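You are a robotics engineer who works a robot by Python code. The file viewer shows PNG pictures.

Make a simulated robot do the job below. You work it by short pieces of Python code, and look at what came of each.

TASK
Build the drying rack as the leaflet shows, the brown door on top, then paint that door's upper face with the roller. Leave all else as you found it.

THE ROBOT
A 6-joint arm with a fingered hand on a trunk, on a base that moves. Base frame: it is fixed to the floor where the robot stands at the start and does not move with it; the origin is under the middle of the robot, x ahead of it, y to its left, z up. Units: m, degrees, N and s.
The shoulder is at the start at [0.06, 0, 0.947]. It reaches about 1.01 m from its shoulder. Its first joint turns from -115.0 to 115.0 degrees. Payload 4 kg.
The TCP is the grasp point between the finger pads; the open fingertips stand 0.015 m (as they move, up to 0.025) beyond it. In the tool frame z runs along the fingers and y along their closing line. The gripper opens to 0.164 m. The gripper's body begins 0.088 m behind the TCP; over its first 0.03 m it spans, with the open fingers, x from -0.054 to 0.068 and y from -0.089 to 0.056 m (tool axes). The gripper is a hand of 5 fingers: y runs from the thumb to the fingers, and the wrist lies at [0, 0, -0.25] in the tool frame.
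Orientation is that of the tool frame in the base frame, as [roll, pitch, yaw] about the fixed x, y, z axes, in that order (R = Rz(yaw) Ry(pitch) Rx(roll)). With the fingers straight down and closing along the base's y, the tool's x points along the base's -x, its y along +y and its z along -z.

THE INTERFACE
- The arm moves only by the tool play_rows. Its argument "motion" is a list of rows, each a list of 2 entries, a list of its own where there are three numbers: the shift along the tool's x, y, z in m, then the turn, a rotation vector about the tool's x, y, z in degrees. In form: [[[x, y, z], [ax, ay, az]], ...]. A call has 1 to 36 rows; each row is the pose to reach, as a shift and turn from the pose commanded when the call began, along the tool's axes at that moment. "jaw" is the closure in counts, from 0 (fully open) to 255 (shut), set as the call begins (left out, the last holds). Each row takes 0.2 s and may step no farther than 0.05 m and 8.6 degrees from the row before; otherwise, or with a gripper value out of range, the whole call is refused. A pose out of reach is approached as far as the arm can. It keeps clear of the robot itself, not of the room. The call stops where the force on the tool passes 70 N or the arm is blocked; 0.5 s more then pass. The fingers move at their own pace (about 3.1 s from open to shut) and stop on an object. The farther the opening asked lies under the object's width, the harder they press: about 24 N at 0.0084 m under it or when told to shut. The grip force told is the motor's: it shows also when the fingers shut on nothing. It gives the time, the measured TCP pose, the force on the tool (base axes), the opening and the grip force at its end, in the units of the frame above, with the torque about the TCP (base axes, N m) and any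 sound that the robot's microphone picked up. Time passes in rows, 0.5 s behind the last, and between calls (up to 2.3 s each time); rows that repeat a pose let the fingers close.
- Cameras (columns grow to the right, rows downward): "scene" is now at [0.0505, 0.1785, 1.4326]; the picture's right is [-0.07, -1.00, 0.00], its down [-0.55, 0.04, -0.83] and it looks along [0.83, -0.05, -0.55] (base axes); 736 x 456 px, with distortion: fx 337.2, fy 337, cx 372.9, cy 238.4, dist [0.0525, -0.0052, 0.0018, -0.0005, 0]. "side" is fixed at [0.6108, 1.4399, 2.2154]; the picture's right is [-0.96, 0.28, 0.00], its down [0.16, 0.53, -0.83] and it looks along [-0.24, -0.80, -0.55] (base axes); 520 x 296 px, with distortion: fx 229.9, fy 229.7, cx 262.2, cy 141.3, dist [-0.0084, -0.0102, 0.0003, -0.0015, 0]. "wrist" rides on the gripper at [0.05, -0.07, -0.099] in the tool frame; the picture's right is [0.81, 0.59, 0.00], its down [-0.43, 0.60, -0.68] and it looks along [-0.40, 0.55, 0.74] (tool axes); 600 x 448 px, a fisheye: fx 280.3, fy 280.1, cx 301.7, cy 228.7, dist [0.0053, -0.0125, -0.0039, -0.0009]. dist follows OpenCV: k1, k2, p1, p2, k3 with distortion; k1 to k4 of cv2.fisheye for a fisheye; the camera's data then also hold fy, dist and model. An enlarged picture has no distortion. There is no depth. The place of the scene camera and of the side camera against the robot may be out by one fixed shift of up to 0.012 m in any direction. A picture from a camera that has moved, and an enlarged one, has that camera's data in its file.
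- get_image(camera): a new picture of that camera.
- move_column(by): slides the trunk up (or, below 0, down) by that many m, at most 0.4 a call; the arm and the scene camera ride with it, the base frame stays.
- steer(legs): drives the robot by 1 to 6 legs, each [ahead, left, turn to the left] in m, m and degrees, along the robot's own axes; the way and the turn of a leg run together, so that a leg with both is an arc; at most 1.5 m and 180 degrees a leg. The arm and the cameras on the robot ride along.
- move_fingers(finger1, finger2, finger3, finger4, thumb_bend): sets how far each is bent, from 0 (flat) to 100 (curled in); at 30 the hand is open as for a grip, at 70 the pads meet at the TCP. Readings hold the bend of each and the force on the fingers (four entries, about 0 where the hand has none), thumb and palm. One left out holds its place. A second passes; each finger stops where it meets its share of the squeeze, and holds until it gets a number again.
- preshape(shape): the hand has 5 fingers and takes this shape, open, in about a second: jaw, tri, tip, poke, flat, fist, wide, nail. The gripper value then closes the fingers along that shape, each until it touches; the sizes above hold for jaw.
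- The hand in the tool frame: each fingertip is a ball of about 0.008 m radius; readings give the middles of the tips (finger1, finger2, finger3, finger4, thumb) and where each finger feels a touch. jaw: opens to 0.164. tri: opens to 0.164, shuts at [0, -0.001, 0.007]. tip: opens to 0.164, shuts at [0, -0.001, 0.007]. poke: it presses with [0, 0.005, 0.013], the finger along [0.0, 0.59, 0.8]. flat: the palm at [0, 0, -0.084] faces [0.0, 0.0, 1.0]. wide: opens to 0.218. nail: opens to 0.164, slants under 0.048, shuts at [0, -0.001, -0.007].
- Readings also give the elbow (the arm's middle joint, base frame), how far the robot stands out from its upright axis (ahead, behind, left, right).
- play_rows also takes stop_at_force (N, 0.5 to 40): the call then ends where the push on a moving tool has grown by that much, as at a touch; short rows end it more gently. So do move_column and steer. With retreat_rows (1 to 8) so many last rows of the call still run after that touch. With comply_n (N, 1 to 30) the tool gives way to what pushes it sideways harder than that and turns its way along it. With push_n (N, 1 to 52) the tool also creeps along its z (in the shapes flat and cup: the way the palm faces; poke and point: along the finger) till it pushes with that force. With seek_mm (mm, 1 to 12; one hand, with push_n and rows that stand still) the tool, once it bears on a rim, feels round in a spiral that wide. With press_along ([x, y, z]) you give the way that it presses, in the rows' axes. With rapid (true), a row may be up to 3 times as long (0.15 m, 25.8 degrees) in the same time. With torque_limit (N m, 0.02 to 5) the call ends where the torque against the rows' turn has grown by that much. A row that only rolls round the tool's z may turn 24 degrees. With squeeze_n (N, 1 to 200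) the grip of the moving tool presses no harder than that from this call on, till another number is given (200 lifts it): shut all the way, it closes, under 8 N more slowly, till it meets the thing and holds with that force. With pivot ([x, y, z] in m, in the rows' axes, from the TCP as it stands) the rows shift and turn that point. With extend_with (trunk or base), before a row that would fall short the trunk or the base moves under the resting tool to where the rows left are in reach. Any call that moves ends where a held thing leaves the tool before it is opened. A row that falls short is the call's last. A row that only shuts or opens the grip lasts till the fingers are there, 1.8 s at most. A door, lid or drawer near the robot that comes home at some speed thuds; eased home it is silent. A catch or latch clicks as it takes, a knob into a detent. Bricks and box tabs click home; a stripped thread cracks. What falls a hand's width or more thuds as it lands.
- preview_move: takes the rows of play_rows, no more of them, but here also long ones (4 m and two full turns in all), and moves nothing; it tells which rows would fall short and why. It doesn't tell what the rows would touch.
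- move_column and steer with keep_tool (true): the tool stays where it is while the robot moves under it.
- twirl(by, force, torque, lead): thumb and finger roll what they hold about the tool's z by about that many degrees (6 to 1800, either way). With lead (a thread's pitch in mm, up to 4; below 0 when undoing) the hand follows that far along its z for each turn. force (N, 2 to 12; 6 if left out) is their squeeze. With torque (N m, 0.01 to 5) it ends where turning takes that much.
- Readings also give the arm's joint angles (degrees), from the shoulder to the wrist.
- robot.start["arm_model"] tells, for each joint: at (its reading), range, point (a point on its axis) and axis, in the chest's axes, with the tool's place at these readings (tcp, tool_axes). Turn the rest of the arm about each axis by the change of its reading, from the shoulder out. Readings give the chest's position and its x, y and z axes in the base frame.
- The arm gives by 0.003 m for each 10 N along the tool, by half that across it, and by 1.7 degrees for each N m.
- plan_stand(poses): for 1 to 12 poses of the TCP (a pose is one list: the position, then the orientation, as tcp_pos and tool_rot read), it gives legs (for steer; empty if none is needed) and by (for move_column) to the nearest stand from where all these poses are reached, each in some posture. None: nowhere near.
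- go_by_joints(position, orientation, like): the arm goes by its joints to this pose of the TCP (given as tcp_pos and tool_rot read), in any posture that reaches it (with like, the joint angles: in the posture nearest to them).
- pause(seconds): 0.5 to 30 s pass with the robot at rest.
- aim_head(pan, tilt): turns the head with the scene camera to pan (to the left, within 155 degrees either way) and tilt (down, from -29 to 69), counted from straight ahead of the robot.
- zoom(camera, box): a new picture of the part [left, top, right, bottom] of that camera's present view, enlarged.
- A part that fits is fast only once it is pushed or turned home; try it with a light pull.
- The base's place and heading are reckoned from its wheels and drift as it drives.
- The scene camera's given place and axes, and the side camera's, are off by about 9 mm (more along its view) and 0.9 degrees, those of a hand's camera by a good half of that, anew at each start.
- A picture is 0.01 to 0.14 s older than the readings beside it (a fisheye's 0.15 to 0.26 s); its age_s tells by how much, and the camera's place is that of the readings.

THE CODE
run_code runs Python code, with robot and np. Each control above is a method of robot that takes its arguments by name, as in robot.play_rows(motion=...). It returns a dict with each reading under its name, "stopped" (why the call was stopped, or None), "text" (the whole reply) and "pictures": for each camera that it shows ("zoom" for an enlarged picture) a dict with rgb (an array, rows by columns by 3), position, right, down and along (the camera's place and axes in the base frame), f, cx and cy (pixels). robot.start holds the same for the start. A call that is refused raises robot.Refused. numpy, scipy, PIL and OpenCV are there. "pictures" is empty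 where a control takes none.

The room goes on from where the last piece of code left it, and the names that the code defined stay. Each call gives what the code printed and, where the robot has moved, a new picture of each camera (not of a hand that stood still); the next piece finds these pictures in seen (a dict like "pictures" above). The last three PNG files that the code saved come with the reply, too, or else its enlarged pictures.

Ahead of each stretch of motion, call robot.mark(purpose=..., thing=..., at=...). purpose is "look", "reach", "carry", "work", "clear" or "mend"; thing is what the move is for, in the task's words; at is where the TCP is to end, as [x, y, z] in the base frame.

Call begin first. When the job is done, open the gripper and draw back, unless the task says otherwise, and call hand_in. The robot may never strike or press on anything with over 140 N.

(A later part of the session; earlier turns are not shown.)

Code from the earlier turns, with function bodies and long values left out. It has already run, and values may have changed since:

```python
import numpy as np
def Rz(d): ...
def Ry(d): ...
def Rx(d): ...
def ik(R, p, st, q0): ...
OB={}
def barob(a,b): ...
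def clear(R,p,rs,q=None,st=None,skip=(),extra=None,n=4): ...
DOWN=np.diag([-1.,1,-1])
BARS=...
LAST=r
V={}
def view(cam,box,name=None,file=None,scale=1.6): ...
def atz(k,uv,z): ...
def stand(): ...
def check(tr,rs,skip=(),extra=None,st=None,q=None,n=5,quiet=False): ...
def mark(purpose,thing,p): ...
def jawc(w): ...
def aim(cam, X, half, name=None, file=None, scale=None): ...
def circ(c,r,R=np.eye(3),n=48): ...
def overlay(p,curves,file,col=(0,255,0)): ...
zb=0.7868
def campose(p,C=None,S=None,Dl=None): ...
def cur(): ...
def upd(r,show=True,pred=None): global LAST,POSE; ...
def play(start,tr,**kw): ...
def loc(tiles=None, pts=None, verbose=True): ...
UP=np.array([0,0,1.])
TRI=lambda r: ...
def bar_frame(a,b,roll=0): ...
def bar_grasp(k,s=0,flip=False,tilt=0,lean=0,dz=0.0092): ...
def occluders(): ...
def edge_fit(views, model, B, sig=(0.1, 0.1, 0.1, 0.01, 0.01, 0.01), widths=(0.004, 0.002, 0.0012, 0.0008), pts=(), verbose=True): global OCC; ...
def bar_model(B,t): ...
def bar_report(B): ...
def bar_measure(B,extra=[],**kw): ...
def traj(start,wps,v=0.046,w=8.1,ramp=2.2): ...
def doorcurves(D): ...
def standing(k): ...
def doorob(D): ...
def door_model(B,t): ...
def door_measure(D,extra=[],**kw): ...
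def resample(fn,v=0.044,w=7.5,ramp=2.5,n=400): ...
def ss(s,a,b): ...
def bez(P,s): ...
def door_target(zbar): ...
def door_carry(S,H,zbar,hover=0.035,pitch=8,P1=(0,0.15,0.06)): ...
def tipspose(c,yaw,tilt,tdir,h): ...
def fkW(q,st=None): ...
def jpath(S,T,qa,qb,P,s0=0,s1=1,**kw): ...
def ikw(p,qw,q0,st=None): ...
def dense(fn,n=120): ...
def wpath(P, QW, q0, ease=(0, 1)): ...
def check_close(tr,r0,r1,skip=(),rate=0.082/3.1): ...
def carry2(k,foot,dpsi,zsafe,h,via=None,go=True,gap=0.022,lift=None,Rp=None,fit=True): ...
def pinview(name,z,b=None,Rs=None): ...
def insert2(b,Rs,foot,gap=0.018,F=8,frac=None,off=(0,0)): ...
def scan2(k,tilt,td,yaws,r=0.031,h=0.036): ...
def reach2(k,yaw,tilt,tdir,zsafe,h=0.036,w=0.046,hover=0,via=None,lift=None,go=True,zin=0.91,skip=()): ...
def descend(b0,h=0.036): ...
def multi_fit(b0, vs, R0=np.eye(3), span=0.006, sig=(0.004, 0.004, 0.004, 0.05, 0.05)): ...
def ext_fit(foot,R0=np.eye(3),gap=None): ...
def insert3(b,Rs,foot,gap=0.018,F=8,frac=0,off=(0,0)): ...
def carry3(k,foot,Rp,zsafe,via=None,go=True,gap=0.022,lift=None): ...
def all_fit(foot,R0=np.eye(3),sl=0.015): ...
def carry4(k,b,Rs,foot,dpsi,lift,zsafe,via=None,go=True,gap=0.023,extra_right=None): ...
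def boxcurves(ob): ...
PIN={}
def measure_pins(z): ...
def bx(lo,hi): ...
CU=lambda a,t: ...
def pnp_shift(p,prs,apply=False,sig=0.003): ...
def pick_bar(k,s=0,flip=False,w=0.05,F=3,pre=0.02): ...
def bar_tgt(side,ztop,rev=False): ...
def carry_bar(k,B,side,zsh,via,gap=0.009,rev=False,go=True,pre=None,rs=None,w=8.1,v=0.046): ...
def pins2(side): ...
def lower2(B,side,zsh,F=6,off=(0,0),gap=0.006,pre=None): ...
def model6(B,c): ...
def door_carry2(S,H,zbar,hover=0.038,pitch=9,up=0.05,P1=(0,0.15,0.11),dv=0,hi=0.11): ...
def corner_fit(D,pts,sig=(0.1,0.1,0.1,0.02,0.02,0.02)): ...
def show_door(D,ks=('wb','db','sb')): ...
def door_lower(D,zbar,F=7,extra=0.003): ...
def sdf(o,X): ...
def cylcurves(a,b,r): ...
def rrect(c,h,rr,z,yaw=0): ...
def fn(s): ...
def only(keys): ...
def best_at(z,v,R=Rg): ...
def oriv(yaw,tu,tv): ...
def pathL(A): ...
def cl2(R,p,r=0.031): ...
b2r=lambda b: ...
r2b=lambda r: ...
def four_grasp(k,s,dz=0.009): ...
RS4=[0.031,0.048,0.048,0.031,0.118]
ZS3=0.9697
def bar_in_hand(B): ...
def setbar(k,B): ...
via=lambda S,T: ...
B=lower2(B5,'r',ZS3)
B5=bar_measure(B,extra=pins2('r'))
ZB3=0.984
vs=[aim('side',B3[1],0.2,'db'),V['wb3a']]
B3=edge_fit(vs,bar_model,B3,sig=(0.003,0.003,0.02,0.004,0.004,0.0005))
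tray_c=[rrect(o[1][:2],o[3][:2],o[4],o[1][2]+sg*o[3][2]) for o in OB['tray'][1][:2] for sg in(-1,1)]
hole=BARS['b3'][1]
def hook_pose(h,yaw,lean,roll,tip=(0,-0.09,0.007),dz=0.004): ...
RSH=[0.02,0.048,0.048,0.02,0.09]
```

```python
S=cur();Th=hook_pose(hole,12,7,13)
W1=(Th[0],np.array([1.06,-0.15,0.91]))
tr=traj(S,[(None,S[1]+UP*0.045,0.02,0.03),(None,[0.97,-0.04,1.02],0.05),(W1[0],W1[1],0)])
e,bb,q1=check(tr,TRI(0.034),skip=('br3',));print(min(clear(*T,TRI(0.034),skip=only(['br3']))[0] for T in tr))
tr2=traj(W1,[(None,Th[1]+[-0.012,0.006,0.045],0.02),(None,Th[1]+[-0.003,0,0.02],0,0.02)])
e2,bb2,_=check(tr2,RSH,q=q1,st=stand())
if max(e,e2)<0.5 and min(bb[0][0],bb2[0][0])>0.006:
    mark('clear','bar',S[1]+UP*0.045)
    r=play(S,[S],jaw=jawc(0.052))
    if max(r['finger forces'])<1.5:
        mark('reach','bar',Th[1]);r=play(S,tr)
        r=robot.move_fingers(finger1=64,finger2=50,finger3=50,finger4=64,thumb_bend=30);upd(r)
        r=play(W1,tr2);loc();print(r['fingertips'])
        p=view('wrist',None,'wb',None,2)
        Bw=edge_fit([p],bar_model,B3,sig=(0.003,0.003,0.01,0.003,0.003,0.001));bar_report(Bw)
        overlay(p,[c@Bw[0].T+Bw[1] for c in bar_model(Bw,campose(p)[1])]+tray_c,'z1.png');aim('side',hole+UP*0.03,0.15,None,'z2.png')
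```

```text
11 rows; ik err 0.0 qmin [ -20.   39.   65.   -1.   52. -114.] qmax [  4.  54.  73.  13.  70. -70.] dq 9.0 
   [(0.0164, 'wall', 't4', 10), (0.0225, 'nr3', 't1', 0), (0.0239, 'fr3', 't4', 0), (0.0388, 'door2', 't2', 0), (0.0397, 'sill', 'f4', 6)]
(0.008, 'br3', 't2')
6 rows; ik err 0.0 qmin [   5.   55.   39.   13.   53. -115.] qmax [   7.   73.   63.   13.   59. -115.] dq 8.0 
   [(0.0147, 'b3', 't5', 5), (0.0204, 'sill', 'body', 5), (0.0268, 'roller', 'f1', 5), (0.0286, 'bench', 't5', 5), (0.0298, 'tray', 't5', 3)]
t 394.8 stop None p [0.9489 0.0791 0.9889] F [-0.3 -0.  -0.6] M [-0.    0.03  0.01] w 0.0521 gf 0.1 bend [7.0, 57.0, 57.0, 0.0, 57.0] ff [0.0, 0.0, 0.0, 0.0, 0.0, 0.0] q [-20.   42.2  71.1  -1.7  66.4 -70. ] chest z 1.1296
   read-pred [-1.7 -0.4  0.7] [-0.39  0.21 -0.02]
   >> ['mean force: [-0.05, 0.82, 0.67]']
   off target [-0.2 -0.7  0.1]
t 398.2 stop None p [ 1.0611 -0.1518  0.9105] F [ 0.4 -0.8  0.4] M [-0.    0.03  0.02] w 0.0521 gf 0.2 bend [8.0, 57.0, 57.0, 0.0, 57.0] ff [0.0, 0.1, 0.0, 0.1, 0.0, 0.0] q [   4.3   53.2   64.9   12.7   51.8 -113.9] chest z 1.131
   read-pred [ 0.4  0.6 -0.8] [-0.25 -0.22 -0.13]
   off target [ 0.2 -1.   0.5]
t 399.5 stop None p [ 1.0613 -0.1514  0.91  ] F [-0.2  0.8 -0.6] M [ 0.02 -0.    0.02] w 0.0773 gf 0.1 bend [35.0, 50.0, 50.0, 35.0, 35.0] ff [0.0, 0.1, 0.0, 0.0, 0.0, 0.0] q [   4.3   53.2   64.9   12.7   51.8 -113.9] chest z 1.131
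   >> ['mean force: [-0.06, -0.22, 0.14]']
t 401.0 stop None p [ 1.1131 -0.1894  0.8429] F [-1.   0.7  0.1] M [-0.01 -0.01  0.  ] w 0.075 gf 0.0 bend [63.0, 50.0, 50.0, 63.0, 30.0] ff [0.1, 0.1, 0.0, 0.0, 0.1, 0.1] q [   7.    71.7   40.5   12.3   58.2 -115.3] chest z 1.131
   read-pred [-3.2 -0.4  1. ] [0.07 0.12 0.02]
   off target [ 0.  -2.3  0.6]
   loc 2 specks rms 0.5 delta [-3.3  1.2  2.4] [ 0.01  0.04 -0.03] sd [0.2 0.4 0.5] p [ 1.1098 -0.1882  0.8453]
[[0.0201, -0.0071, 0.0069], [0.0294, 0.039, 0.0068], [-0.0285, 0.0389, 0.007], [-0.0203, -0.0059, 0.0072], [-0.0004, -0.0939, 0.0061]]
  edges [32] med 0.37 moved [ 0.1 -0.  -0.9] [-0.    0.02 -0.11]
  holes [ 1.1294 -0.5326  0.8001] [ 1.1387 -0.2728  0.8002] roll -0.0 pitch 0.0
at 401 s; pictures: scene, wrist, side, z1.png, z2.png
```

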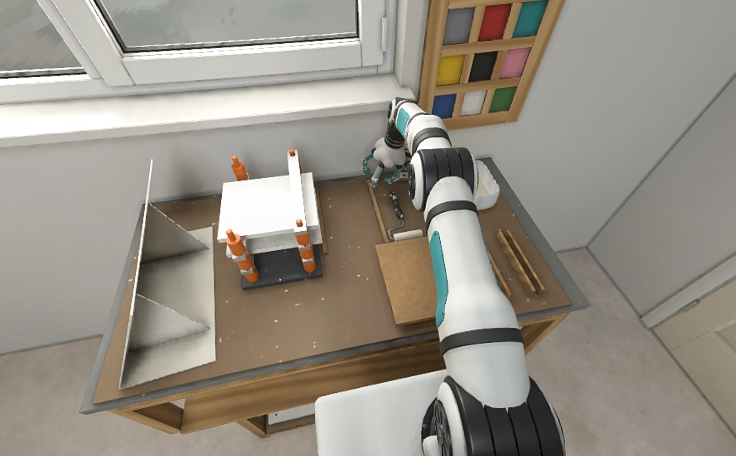

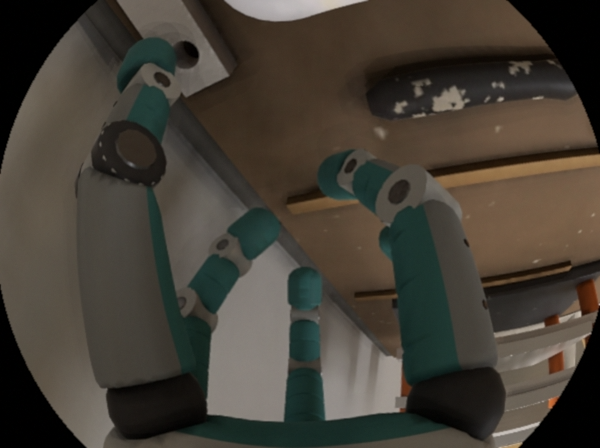

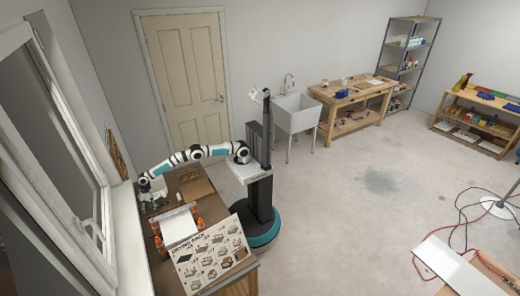

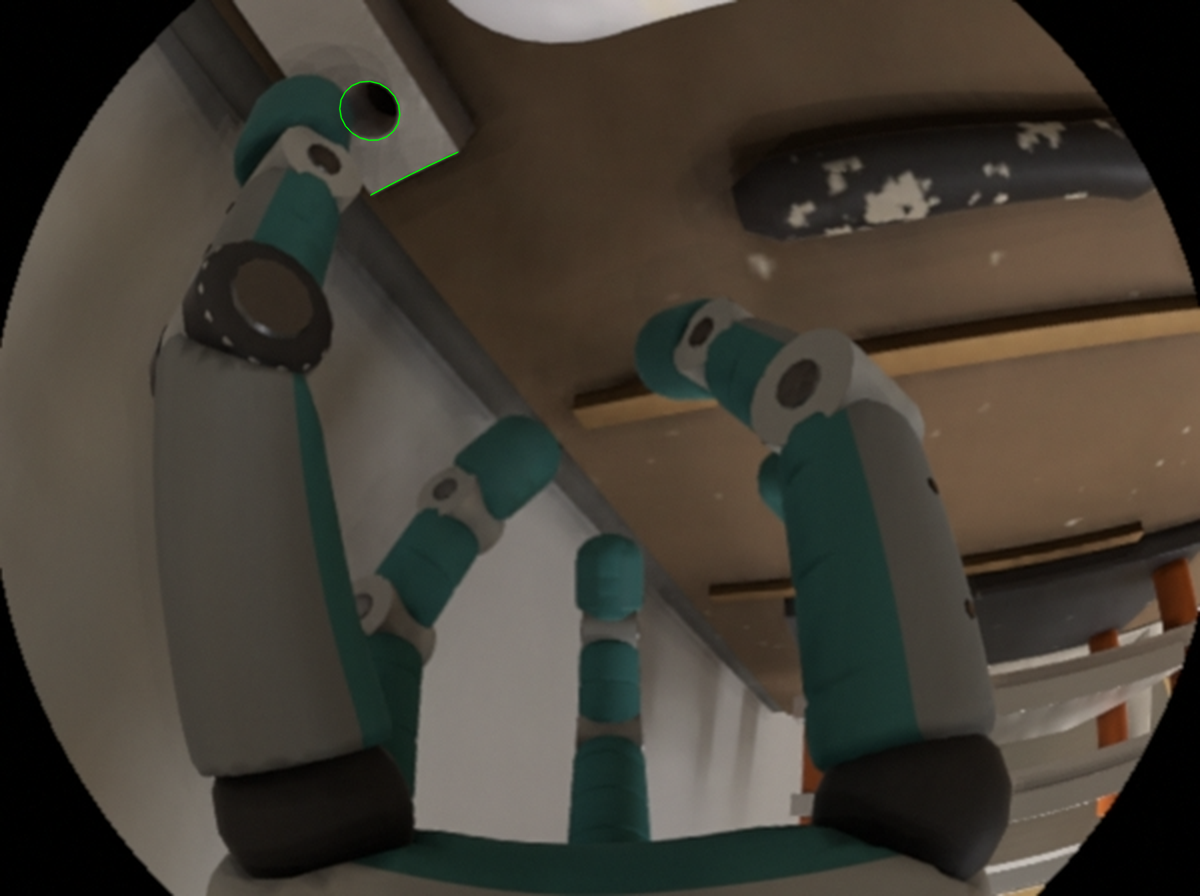

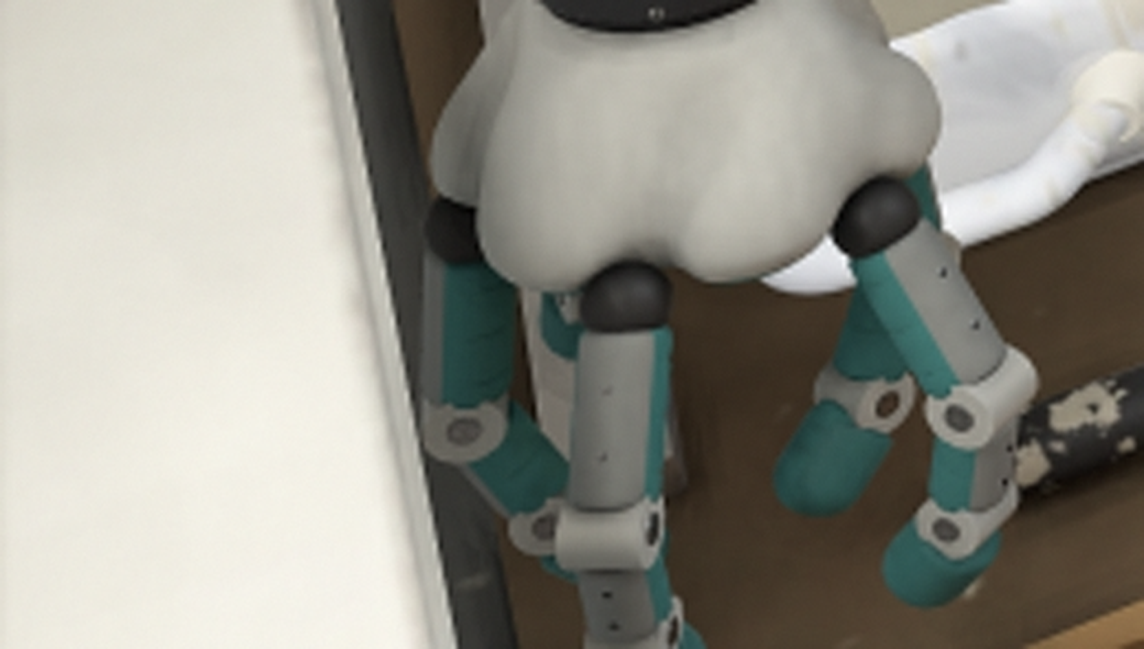

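```python
hole=Bw[1]+Bw[0][:,0]*0.13
S=cur();tip=np.array(LAST['fingertips'][4]);tw=S[1]+S[0]@tip;print('tip-hole',(tw-hole)*1000)
d=hole+[-0.0008,0.0008,0]-tw
T0=S[1]+d
tr=traj(S,[(None,T0+UP*0.016,0,0.005)],ramp=1)+[(S[0],T0+UP*z) for z in (0.012,0.009,0.006,0.003,0.0,-0.002)]
r=play(S,tr,stop_at_force=2);loc();S=cur();tip=np.array(r['fingertips'][4]);print('tip-hole',(S[1]+S[0]@tip-hole)*1000)
p=view('wrist',[100,0,260,120],None,'z1.png',1.5)
```

```text
tip-hole [-5.6423 -5.1183 28.7896]
t 403.0 stop stopped in row 7: the force on the tool changed by as much as was asked; the commanded pose now lies on the row's line, as far along as the tool got p [ 1.118  -0.1834  0.824 ] F [-0.7 -0.1  1. ] M [ 0.02 -0.   -0.02] w 0.0785 gf 0.1 bend [64.0, 50.0, 50.0, 64.0, 30.0] ff [0.0, 0.0, 0.0, 0.0, 0.0, 0.0] q [   6.4   75.4   36.3   12.1   58.5 -114.5] chest z 1.131
   >> ["stopped in row 7: the force on the tool changed by as much as was asked; the commanded pose now lies on the row's line, as far along as the tool got"]
   off target [ 3.3 -1.1  9.5]
   loc 3 specks rms 0.37 delta [-0.6  1.5 -0.4] [0.05 0.03 0.02] sd [0.1 0.3 0.4] p [ 1.1173 -0.1818  0.8237]
tip-hole [ 3.1784 -2.9219  9.0225]
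at 403 s; pictures: scene, wrist, side, z1.png
```

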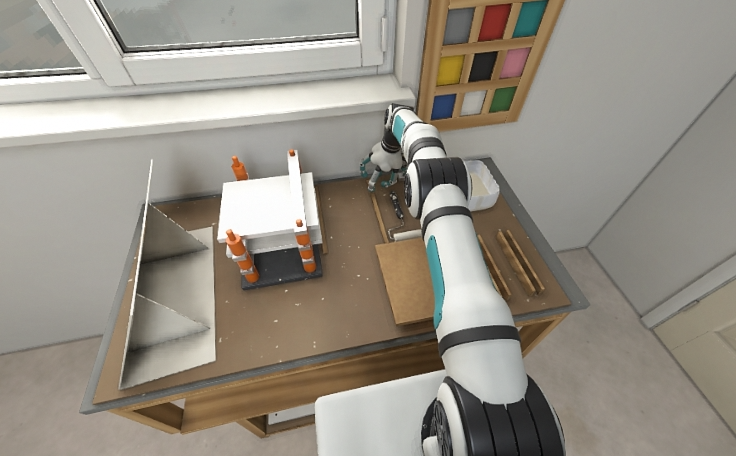

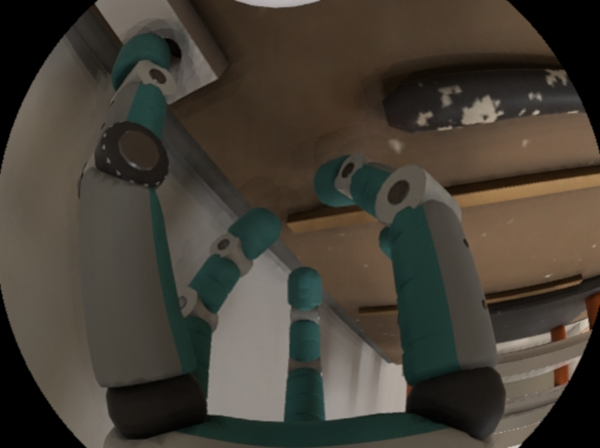

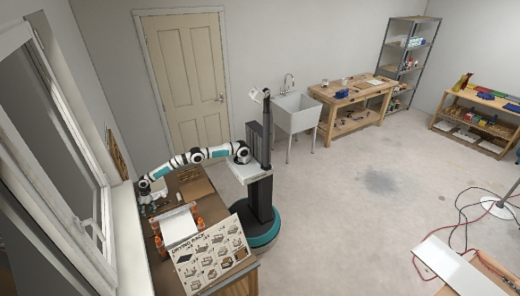

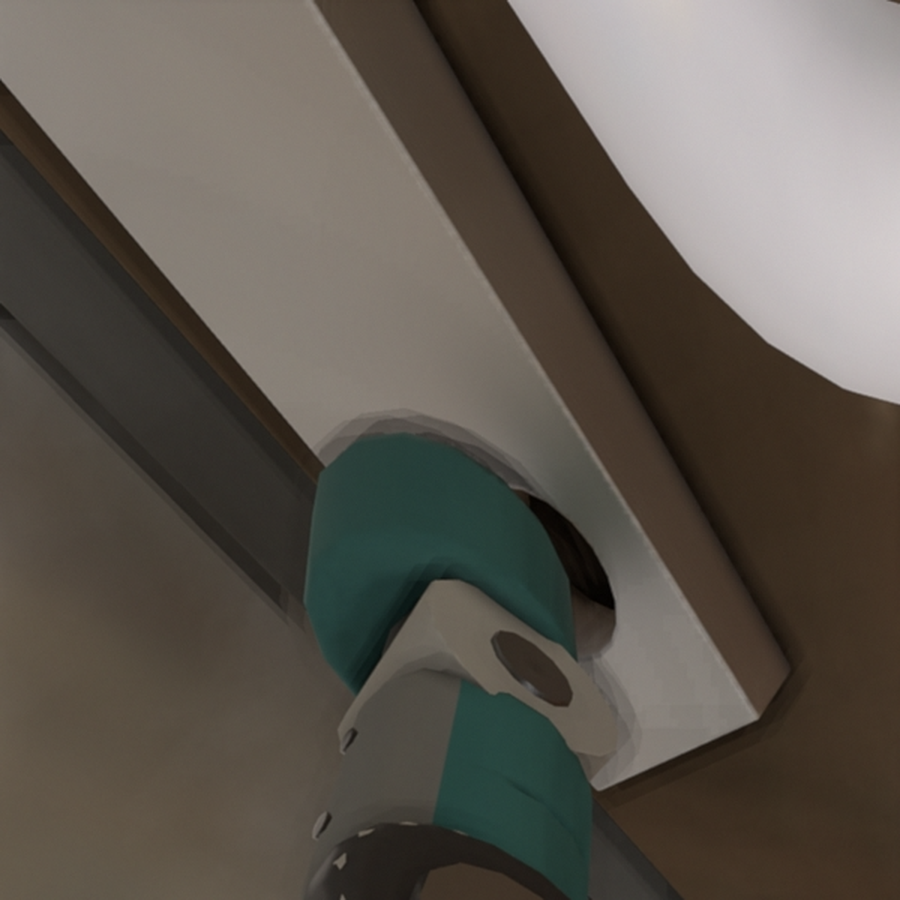

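```python
import inspect
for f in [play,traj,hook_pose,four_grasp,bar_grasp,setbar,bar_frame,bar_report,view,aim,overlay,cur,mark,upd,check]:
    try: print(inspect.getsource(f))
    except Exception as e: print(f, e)
print(BARS)
print(cur())
print({k:LAST[k] for k in LAST if k not in ('pictures','text')})
```

```text
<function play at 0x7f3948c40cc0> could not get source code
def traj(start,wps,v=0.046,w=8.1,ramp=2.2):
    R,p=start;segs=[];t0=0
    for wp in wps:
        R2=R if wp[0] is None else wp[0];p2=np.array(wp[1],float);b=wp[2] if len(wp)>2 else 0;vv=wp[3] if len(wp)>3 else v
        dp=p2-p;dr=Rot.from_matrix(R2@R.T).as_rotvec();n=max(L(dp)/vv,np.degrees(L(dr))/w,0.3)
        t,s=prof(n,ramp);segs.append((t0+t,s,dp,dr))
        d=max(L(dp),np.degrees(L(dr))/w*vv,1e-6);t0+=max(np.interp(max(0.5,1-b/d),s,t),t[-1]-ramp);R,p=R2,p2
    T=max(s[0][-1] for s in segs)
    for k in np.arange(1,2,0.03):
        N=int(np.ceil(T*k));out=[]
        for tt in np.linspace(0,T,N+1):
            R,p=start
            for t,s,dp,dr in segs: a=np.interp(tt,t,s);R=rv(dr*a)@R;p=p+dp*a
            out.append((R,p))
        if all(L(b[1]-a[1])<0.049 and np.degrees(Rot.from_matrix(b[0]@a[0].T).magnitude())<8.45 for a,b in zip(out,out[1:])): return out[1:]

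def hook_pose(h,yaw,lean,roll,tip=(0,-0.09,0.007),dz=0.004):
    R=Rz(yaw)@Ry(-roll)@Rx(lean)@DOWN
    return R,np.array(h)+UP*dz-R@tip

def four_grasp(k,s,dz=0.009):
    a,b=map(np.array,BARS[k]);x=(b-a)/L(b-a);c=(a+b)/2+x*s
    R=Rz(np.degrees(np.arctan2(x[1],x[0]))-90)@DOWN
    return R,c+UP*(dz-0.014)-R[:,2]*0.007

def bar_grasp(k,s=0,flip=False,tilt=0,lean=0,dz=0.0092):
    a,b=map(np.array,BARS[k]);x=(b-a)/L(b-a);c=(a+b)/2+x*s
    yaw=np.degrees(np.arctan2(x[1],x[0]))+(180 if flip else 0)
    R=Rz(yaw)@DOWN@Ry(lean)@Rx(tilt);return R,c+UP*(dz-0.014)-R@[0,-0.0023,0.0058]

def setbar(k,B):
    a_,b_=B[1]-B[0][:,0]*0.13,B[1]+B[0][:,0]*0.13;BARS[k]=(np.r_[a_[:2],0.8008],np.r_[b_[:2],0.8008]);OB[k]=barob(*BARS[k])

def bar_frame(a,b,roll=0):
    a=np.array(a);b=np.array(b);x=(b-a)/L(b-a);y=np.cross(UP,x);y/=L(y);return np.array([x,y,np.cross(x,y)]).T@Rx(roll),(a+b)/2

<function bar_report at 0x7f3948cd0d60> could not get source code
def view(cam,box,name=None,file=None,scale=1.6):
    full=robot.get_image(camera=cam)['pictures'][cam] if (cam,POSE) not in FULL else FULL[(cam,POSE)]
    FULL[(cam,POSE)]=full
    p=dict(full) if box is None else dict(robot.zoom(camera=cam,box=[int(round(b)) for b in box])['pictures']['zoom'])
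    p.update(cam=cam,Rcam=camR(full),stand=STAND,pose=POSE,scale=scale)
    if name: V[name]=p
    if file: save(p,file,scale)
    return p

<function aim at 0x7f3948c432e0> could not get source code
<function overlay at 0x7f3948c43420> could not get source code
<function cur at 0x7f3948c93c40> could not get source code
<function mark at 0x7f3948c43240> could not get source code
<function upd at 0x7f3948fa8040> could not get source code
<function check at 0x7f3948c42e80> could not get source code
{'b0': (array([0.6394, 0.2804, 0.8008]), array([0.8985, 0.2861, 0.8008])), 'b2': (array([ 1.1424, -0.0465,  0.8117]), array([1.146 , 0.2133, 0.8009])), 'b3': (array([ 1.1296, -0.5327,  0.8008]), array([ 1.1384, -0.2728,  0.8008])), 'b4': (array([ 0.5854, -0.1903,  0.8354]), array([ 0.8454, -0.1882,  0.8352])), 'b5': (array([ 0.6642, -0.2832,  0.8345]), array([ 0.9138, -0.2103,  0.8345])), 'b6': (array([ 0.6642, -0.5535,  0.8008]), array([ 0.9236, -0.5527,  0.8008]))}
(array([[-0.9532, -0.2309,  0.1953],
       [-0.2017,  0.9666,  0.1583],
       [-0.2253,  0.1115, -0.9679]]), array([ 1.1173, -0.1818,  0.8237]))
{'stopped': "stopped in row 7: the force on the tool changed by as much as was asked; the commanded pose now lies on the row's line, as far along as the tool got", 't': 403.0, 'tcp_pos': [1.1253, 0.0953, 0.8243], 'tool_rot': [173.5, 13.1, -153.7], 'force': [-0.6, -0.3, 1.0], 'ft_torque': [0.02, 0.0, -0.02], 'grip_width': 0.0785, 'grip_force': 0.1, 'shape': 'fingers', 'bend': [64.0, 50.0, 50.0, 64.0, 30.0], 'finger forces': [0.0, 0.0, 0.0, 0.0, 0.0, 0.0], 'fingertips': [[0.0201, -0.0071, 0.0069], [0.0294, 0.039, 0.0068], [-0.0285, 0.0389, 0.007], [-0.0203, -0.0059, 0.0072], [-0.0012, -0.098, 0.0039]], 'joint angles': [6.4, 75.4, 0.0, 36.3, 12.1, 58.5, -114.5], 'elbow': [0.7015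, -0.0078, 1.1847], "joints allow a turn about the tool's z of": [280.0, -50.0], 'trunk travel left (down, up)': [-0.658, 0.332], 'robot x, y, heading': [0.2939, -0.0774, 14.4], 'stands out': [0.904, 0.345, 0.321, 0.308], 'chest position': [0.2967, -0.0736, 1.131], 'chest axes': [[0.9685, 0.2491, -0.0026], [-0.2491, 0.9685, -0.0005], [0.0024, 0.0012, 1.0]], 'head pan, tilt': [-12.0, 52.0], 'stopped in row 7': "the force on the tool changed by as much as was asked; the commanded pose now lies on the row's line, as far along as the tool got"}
at 403 s; pictures: none, as the robot has not moved
```

```python
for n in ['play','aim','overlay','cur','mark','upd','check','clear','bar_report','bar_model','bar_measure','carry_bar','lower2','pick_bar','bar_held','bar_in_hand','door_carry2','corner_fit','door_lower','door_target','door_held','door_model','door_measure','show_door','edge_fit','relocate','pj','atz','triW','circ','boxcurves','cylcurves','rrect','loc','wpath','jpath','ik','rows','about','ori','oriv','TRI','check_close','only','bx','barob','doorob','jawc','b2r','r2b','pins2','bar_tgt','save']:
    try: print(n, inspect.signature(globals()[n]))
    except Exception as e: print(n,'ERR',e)
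S=cur()
tips=[S[1]+S[0]@np.array(t) for t in LAST['fingertips']]
print(np.round(tips,4)); print(hole)
p=view('wrist',None,'wh0','wh0.png')
p=aim('scene',hole,0.08,'sh0','sh0.png')
print(list(OB.keys()))
```

```text
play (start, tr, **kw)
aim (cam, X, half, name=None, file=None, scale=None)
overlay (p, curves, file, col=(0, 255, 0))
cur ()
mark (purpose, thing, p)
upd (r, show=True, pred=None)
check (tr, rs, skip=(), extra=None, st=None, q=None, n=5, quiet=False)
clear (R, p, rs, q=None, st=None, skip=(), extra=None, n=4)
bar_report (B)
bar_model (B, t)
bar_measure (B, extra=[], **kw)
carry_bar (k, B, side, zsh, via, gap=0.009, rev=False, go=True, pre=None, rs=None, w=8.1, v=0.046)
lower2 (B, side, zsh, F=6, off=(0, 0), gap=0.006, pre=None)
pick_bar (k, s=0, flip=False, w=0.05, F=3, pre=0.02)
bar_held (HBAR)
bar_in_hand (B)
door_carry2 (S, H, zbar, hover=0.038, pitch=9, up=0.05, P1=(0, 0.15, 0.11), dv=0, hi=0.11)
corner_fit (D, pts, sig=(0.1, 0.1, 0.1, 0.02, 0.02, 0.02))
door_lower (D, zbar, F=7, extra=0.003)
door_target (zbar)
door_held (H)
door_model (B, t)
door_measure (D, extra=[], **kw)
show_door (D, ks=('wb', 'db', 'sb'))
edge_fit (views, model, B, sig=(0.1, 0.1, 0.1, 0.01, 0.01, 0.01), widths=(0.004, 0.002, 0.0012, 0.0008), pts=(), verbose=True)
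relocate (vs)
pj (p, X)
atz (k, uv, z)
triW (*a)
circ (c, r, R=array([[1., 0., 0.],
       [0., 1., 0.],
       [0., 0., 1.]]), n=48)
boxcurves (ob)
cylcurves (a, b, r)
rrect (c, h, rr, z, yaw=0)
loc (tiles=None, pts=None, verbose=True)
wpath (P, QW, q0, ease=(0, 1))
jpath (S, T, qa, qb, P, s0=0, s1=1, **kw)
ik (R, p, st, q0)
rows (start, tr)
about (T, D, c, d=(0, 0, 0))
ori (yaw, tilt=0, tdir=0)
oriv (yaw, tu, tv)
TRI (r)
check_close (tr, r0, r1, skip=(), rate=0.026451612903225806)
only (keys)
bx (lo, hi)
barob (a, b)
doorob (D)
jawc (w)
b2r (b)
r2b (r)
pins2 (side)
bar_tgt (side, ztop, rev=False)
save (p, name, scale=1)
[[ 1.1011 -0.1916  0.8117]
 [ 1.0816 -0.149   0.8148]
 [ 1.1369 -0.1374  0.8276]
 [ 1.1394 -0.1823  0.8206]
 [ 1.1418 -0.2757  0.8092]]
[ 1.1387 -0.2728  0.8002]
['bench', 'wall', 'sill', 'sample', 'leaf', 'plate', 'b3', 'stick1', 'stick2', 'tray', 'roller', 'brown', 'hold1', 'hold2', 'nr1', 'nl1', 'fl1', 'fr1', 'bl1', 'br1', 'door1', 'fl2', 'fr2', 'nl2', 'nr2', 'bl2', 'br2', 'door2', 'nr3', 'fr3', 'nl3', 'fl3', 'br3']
at 403 s; pictures: wh0.png, sh0.png
```

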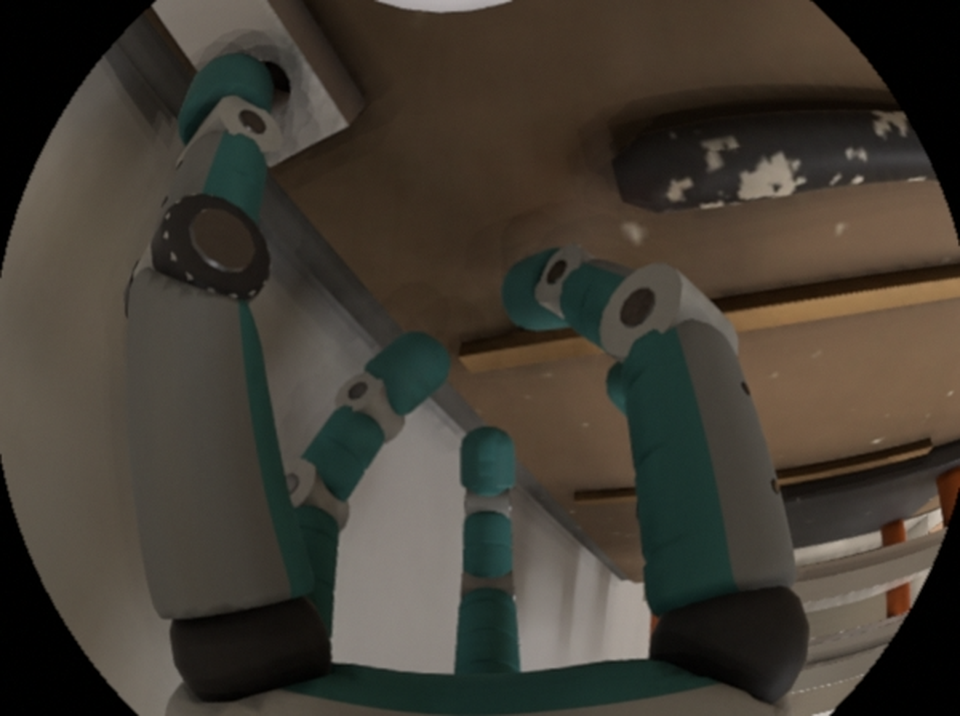

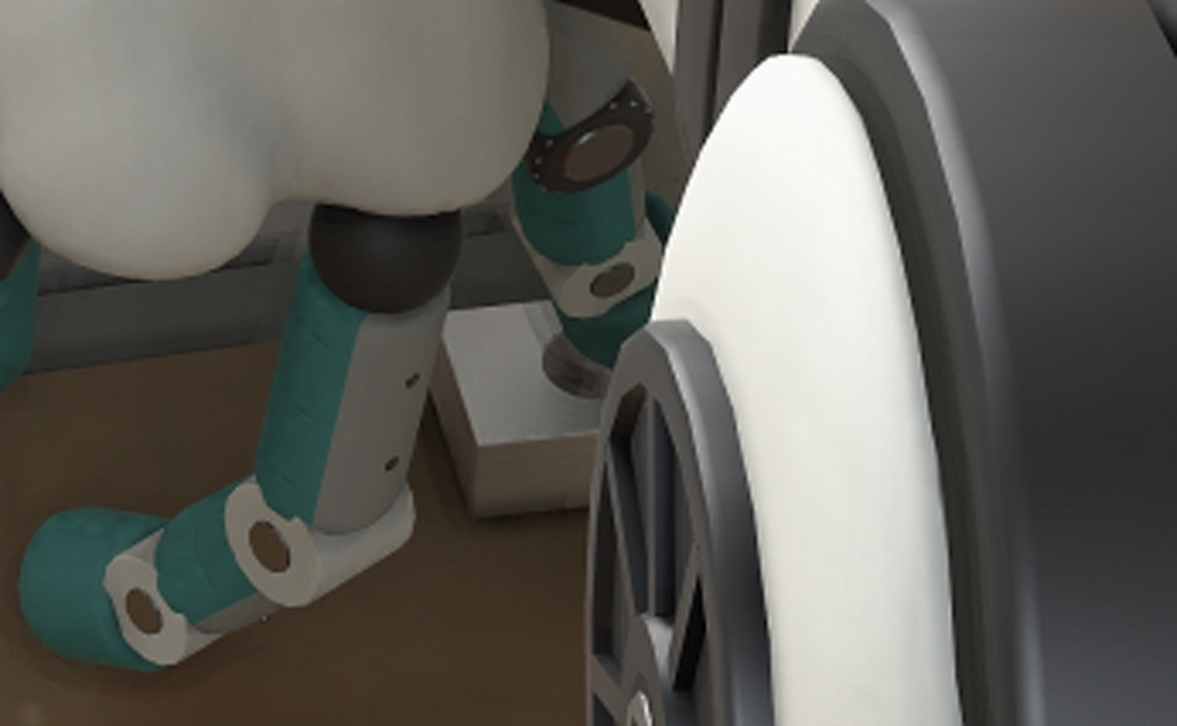

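```python
S=cur()
T=(S[0],S[1]+np.array([-0.0042,0.0025,-0.0022]))
mark('reach','last bar',T[1])
r=play(S,traj(S,[(None,T[1],0,0.004)],ramp=1),stop_at_force=5)
S=cur()
tips=[S[1]+S[0]@np.array(t) for t in LAST['fingertips']]
print(np.round(tips,4)); print(tips[4]-hole, LAST['fingertips'][4], LAST['finger forces'])
p=view('wrist',[60,0,280,160],'wh1','wh1.png',1)
p=aim('scene',hole,0.05,'sh1','sh1.png')
```

```text
t 404.1 stop None p [ 1.1144 -0.1804  0.8215] F [-0.8  0.5  0.8] M [-0.03  0.02  0.01] w 0.0767 gf 0.0 bend [64.0, 50.0, 50.0, 64.0, 32.0] ff [0.0, 0.0, 0.0, 0.0, 0.3, 0.0] q [   6.2   74.4   38.5   12.2   57.2 -114.6] chest z 1.131
   read-pred [ 1.3  1.  -0.5] [-0.   -0.06  0.02]
   >> ['touch: [-, -, -, -, [0.0003, -0.0918, 0.0094]]']
   off target [ 0.8 -0.  -0.2]
[[ 1.0978 -0.1892  0.8092]
 [ 1.0782 -0.1465  0.8124]
 [ 1.1335 -0.1349  0.8252]
 [ 1.1361 -0.1798  0.8182]
 [ 1.1363 -0.2717  0.8063]]
[-0.0024  0.0011  0.0061] [0.0007, -0.0961, 0.0042] [0.0, 0.0, 0.0, 0.0, 0.3, 0.0]
at 404 s; pictures: scene, wrist, side, wh1.png, sh1.png
```

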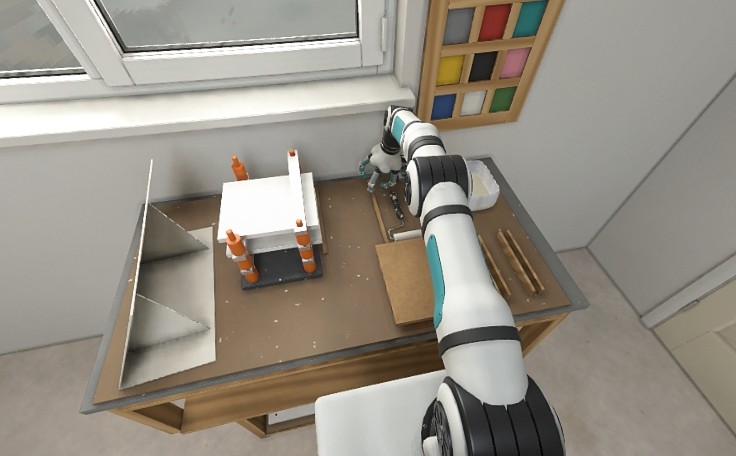

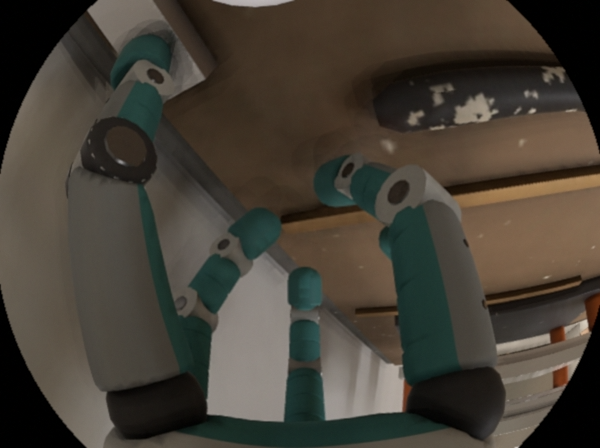

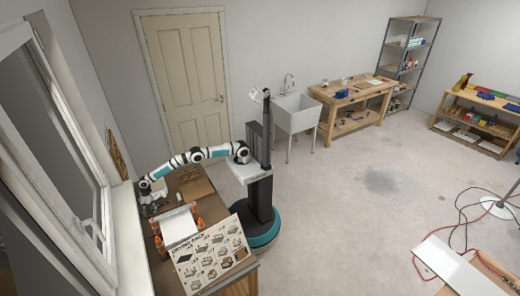

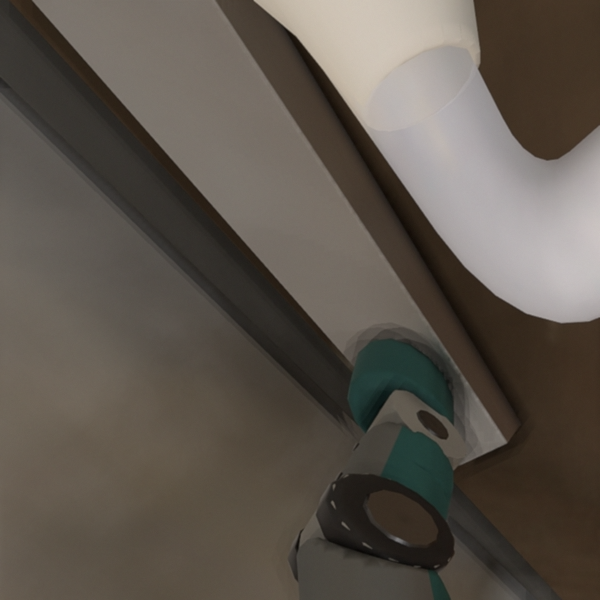

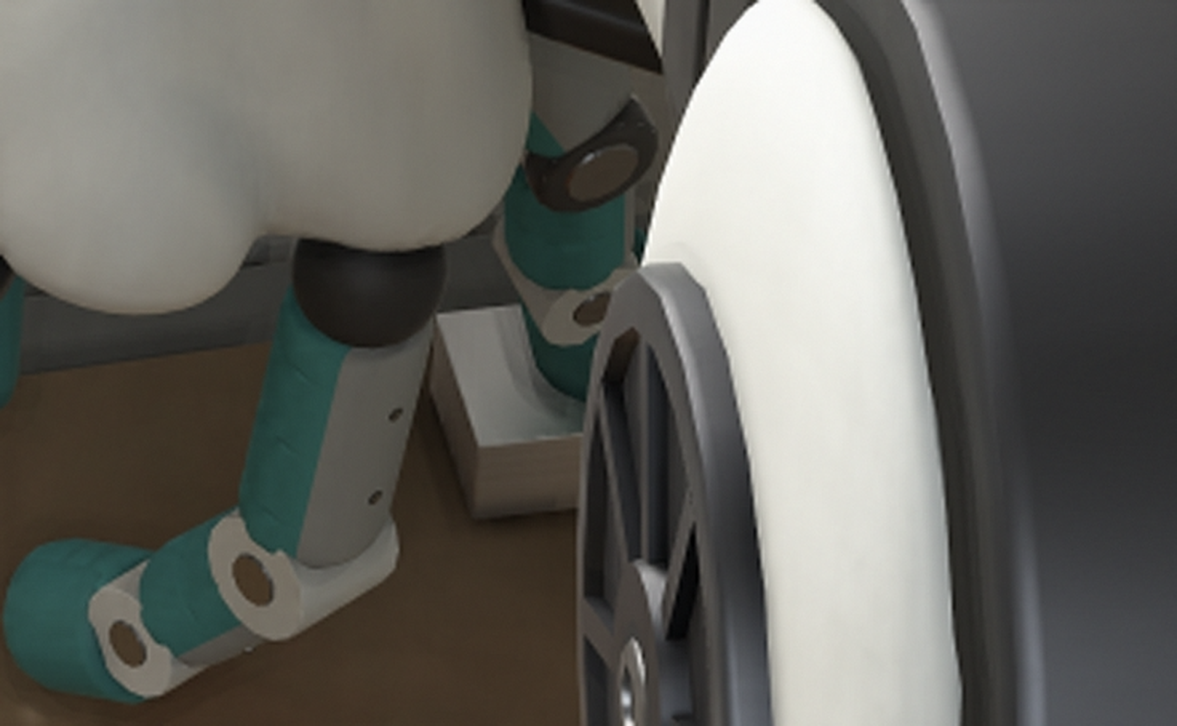

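```python
S=cur()
T=(S[0],S[1]+np.array([0.0005,0.070,-0.0008]))
mark('work','last bar',T[1])
tr=traj(S,[(None,T[1],0,0.014)],ramp=2)
print(len(tr))
print(check(tr,RS4 if False else [0.02,0.05,0.05,0.02,0.094],skip=('b3','bench')))
```

```text
8
8 rows; ik err 0.0 qmin [   1.   73.   39.   11.   55. -114.] qmax [   6.   74.   41.   12.   57. -109.] dq 1.0 
   [(0.0062, 'stick2', 't1', 3), (0.0154, 'roller', 'f1', 0), (0.0238, 'sill', 'body', 6), (0.0277, 'tray', 'f5', 0), (0.0303, 'wall', 'f4', 6)]
(np.float64(5.205795520597546e-10), [(0.0062, 'stick2', 't1', 3), (0.0154, 'roller', 'f1', 0), (0.0238, 'sill', 'body', 6), (0.0277, 'tray', 'f5', 0), (0.0303, 'wall', 'f4', 6)], array([   0.6523,   73.3986,   41.2199,   11.3121,   54.6125, -108.9605]))
at 404 s; pictures: none, as the robot has not moved
```

```python
r=play(S,tr)
S=cur()
tips=[S[1]+S[0]@np.array(t) for t in LAST['fingertips']]
print(np.round(tips,4)); print(LAST['fingertips'][4], LAST['finger forces'])
p=view('wrist',[0,0,300,220],'wh2','wh2.png',1.3)
p=aim('scene',tips[4],0.12,'sh2','sh2.png')
```

```text
t 406.1 stop None p [ 1.1154 -0.1097  0.8209] F [-0.1  0.  -0.2] M [ 0.05 -0.02  0.02] w 0.0742 gf 0.0 bend [64.0, 50.0, 50.0, 64.0, 31.0] ff [0.0, 0.0, 0.0, 0.0, 0.1, 0.0] q [   0.8   73.1   40.9   11.3   55.1 -109. ] chest z 1.131
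   read-pred [1.1 1.7 1. ] [-0.02  0.05  0.01]
   off target [0.6 0.3 0.3]
[[ 1.0989 -0.1188  0.8087]
 [ 1.0793 -0.0762  0.8118]
 [ 1.1346 -0.0645  0.8247]
 [ 1.1372 -0.1095  0.8177]
 [ 1.1384 -0.1978  0.805 ]]
[-0.0008, -0.093, 0.0058] [0.0, 0.0, 0.0, 0.0, 0.1, 0.0]
at 406 s; pictures: scene, wrist, side, wh2.png, sh2.png
```

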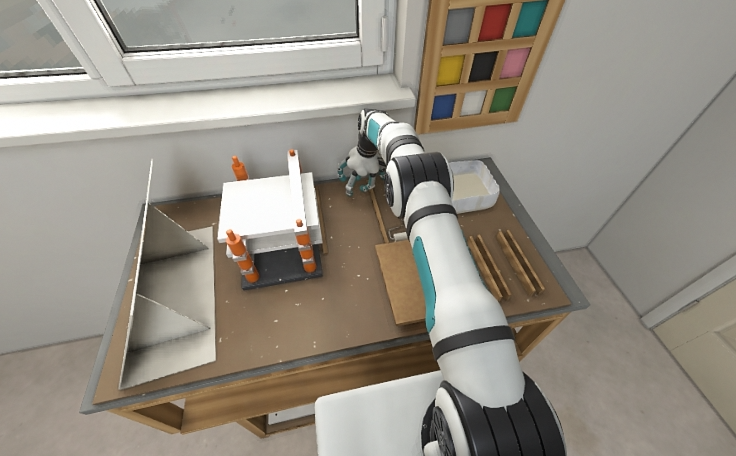

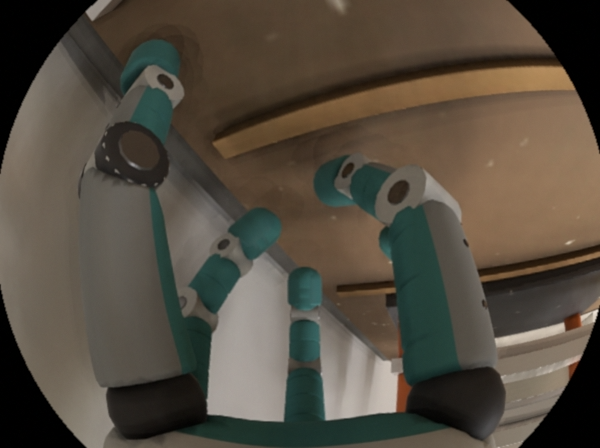

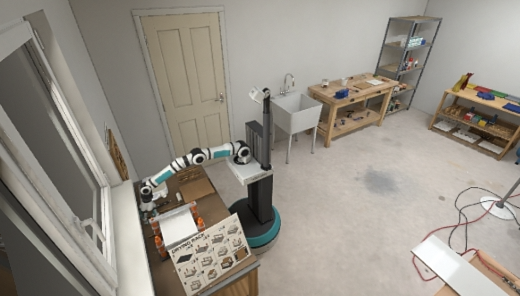

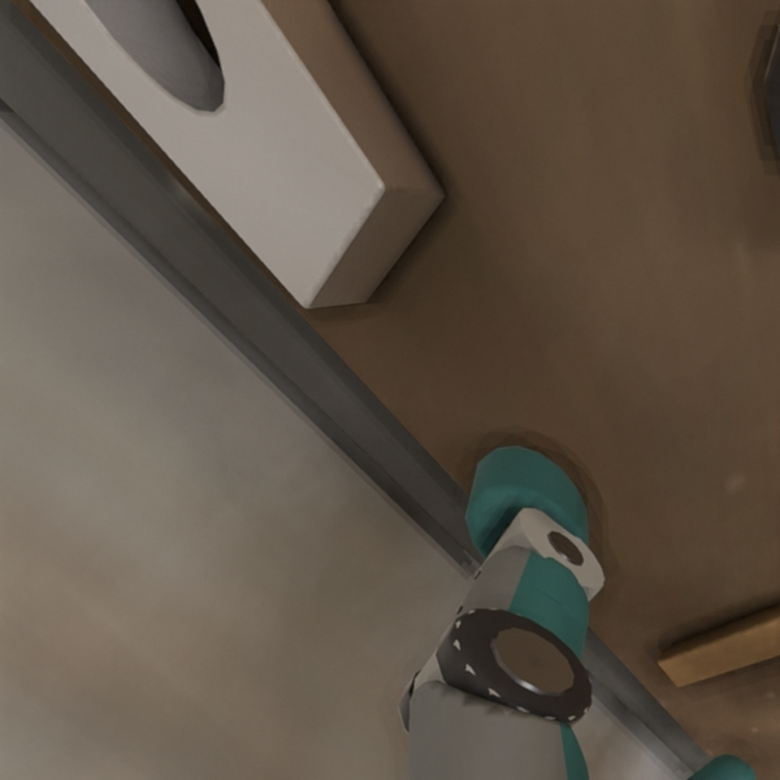

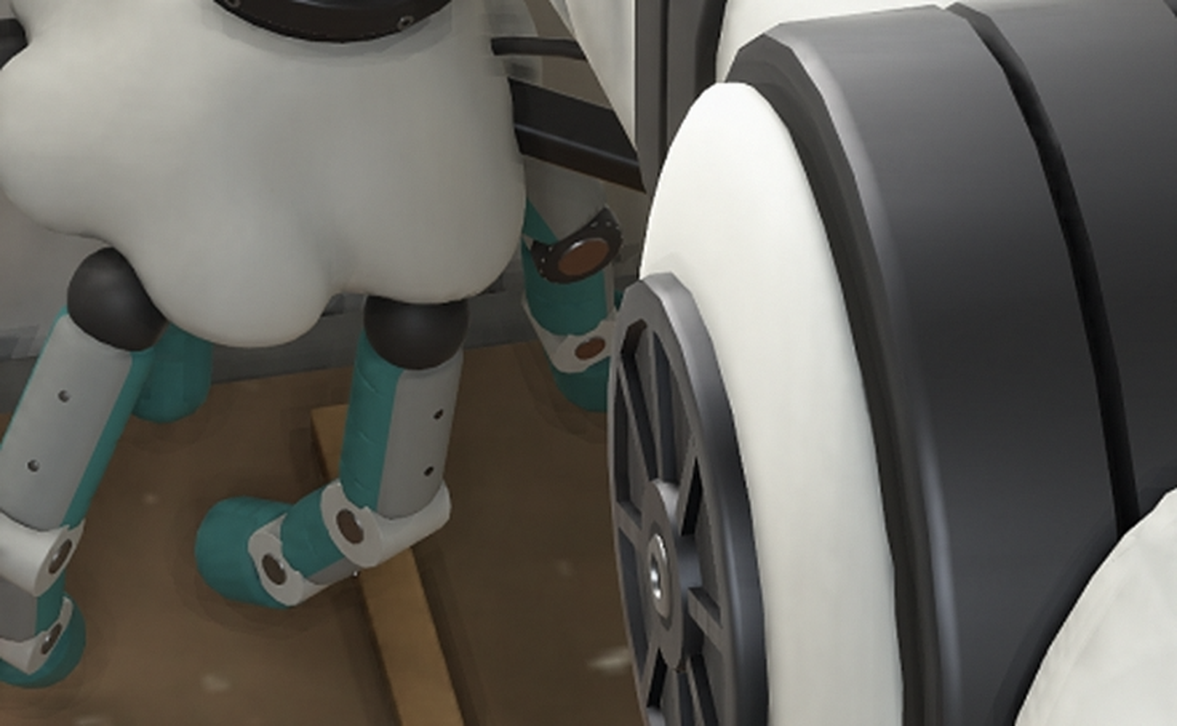

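```python
B=bar_frame(*BARS['b3'])
p=V['wh2']
print(p['rgb'].shape)
for uv in [(383,186),(307,305)]:
    print(atz('wh2',uv,0.8008))
print(atz('wh2',(445,196),zb),atz('wh2',(368,302),zb))
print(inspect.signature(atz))
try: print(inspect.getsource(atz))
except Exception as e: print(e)
```

```text
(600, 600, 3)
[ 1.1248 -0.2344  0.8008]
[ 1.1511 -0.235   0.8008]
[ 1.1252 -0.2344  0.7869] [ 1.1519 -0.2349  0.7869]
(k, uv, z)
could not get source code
at 406 s; pictures: none, as the robot has not moved
```

```python
B=bar_frame([1.1296,-0.5145,0.8008],[1.1381,-0.2546,0.8008])
B=edge_fit(['wh2'],bar_model,B,sig=(0.02,0.001,0.001,0.005,0.005,0.0005))
bar_report(B)
overlay(V['wh2'],[circ(B[1]+B[0][:,0]*0.13,0.0068)]+boxcurves(barob(B[1]-B[0][:,0]*0.13,B[1]+B[0][:,0]*0.13)),'o.png')
print(B)
```

```text
Traceback (most recent call last):
  File "code240", line 2, in <module>
    B=edge_fit(['wh2'],bar_model,B,sig=(0.02,0.001,0.001,0.005,0.005,0.0005))
TypeError: string indices must be integers, not 'str'
at 406 s; pictures: none, as the robot has not moved
```

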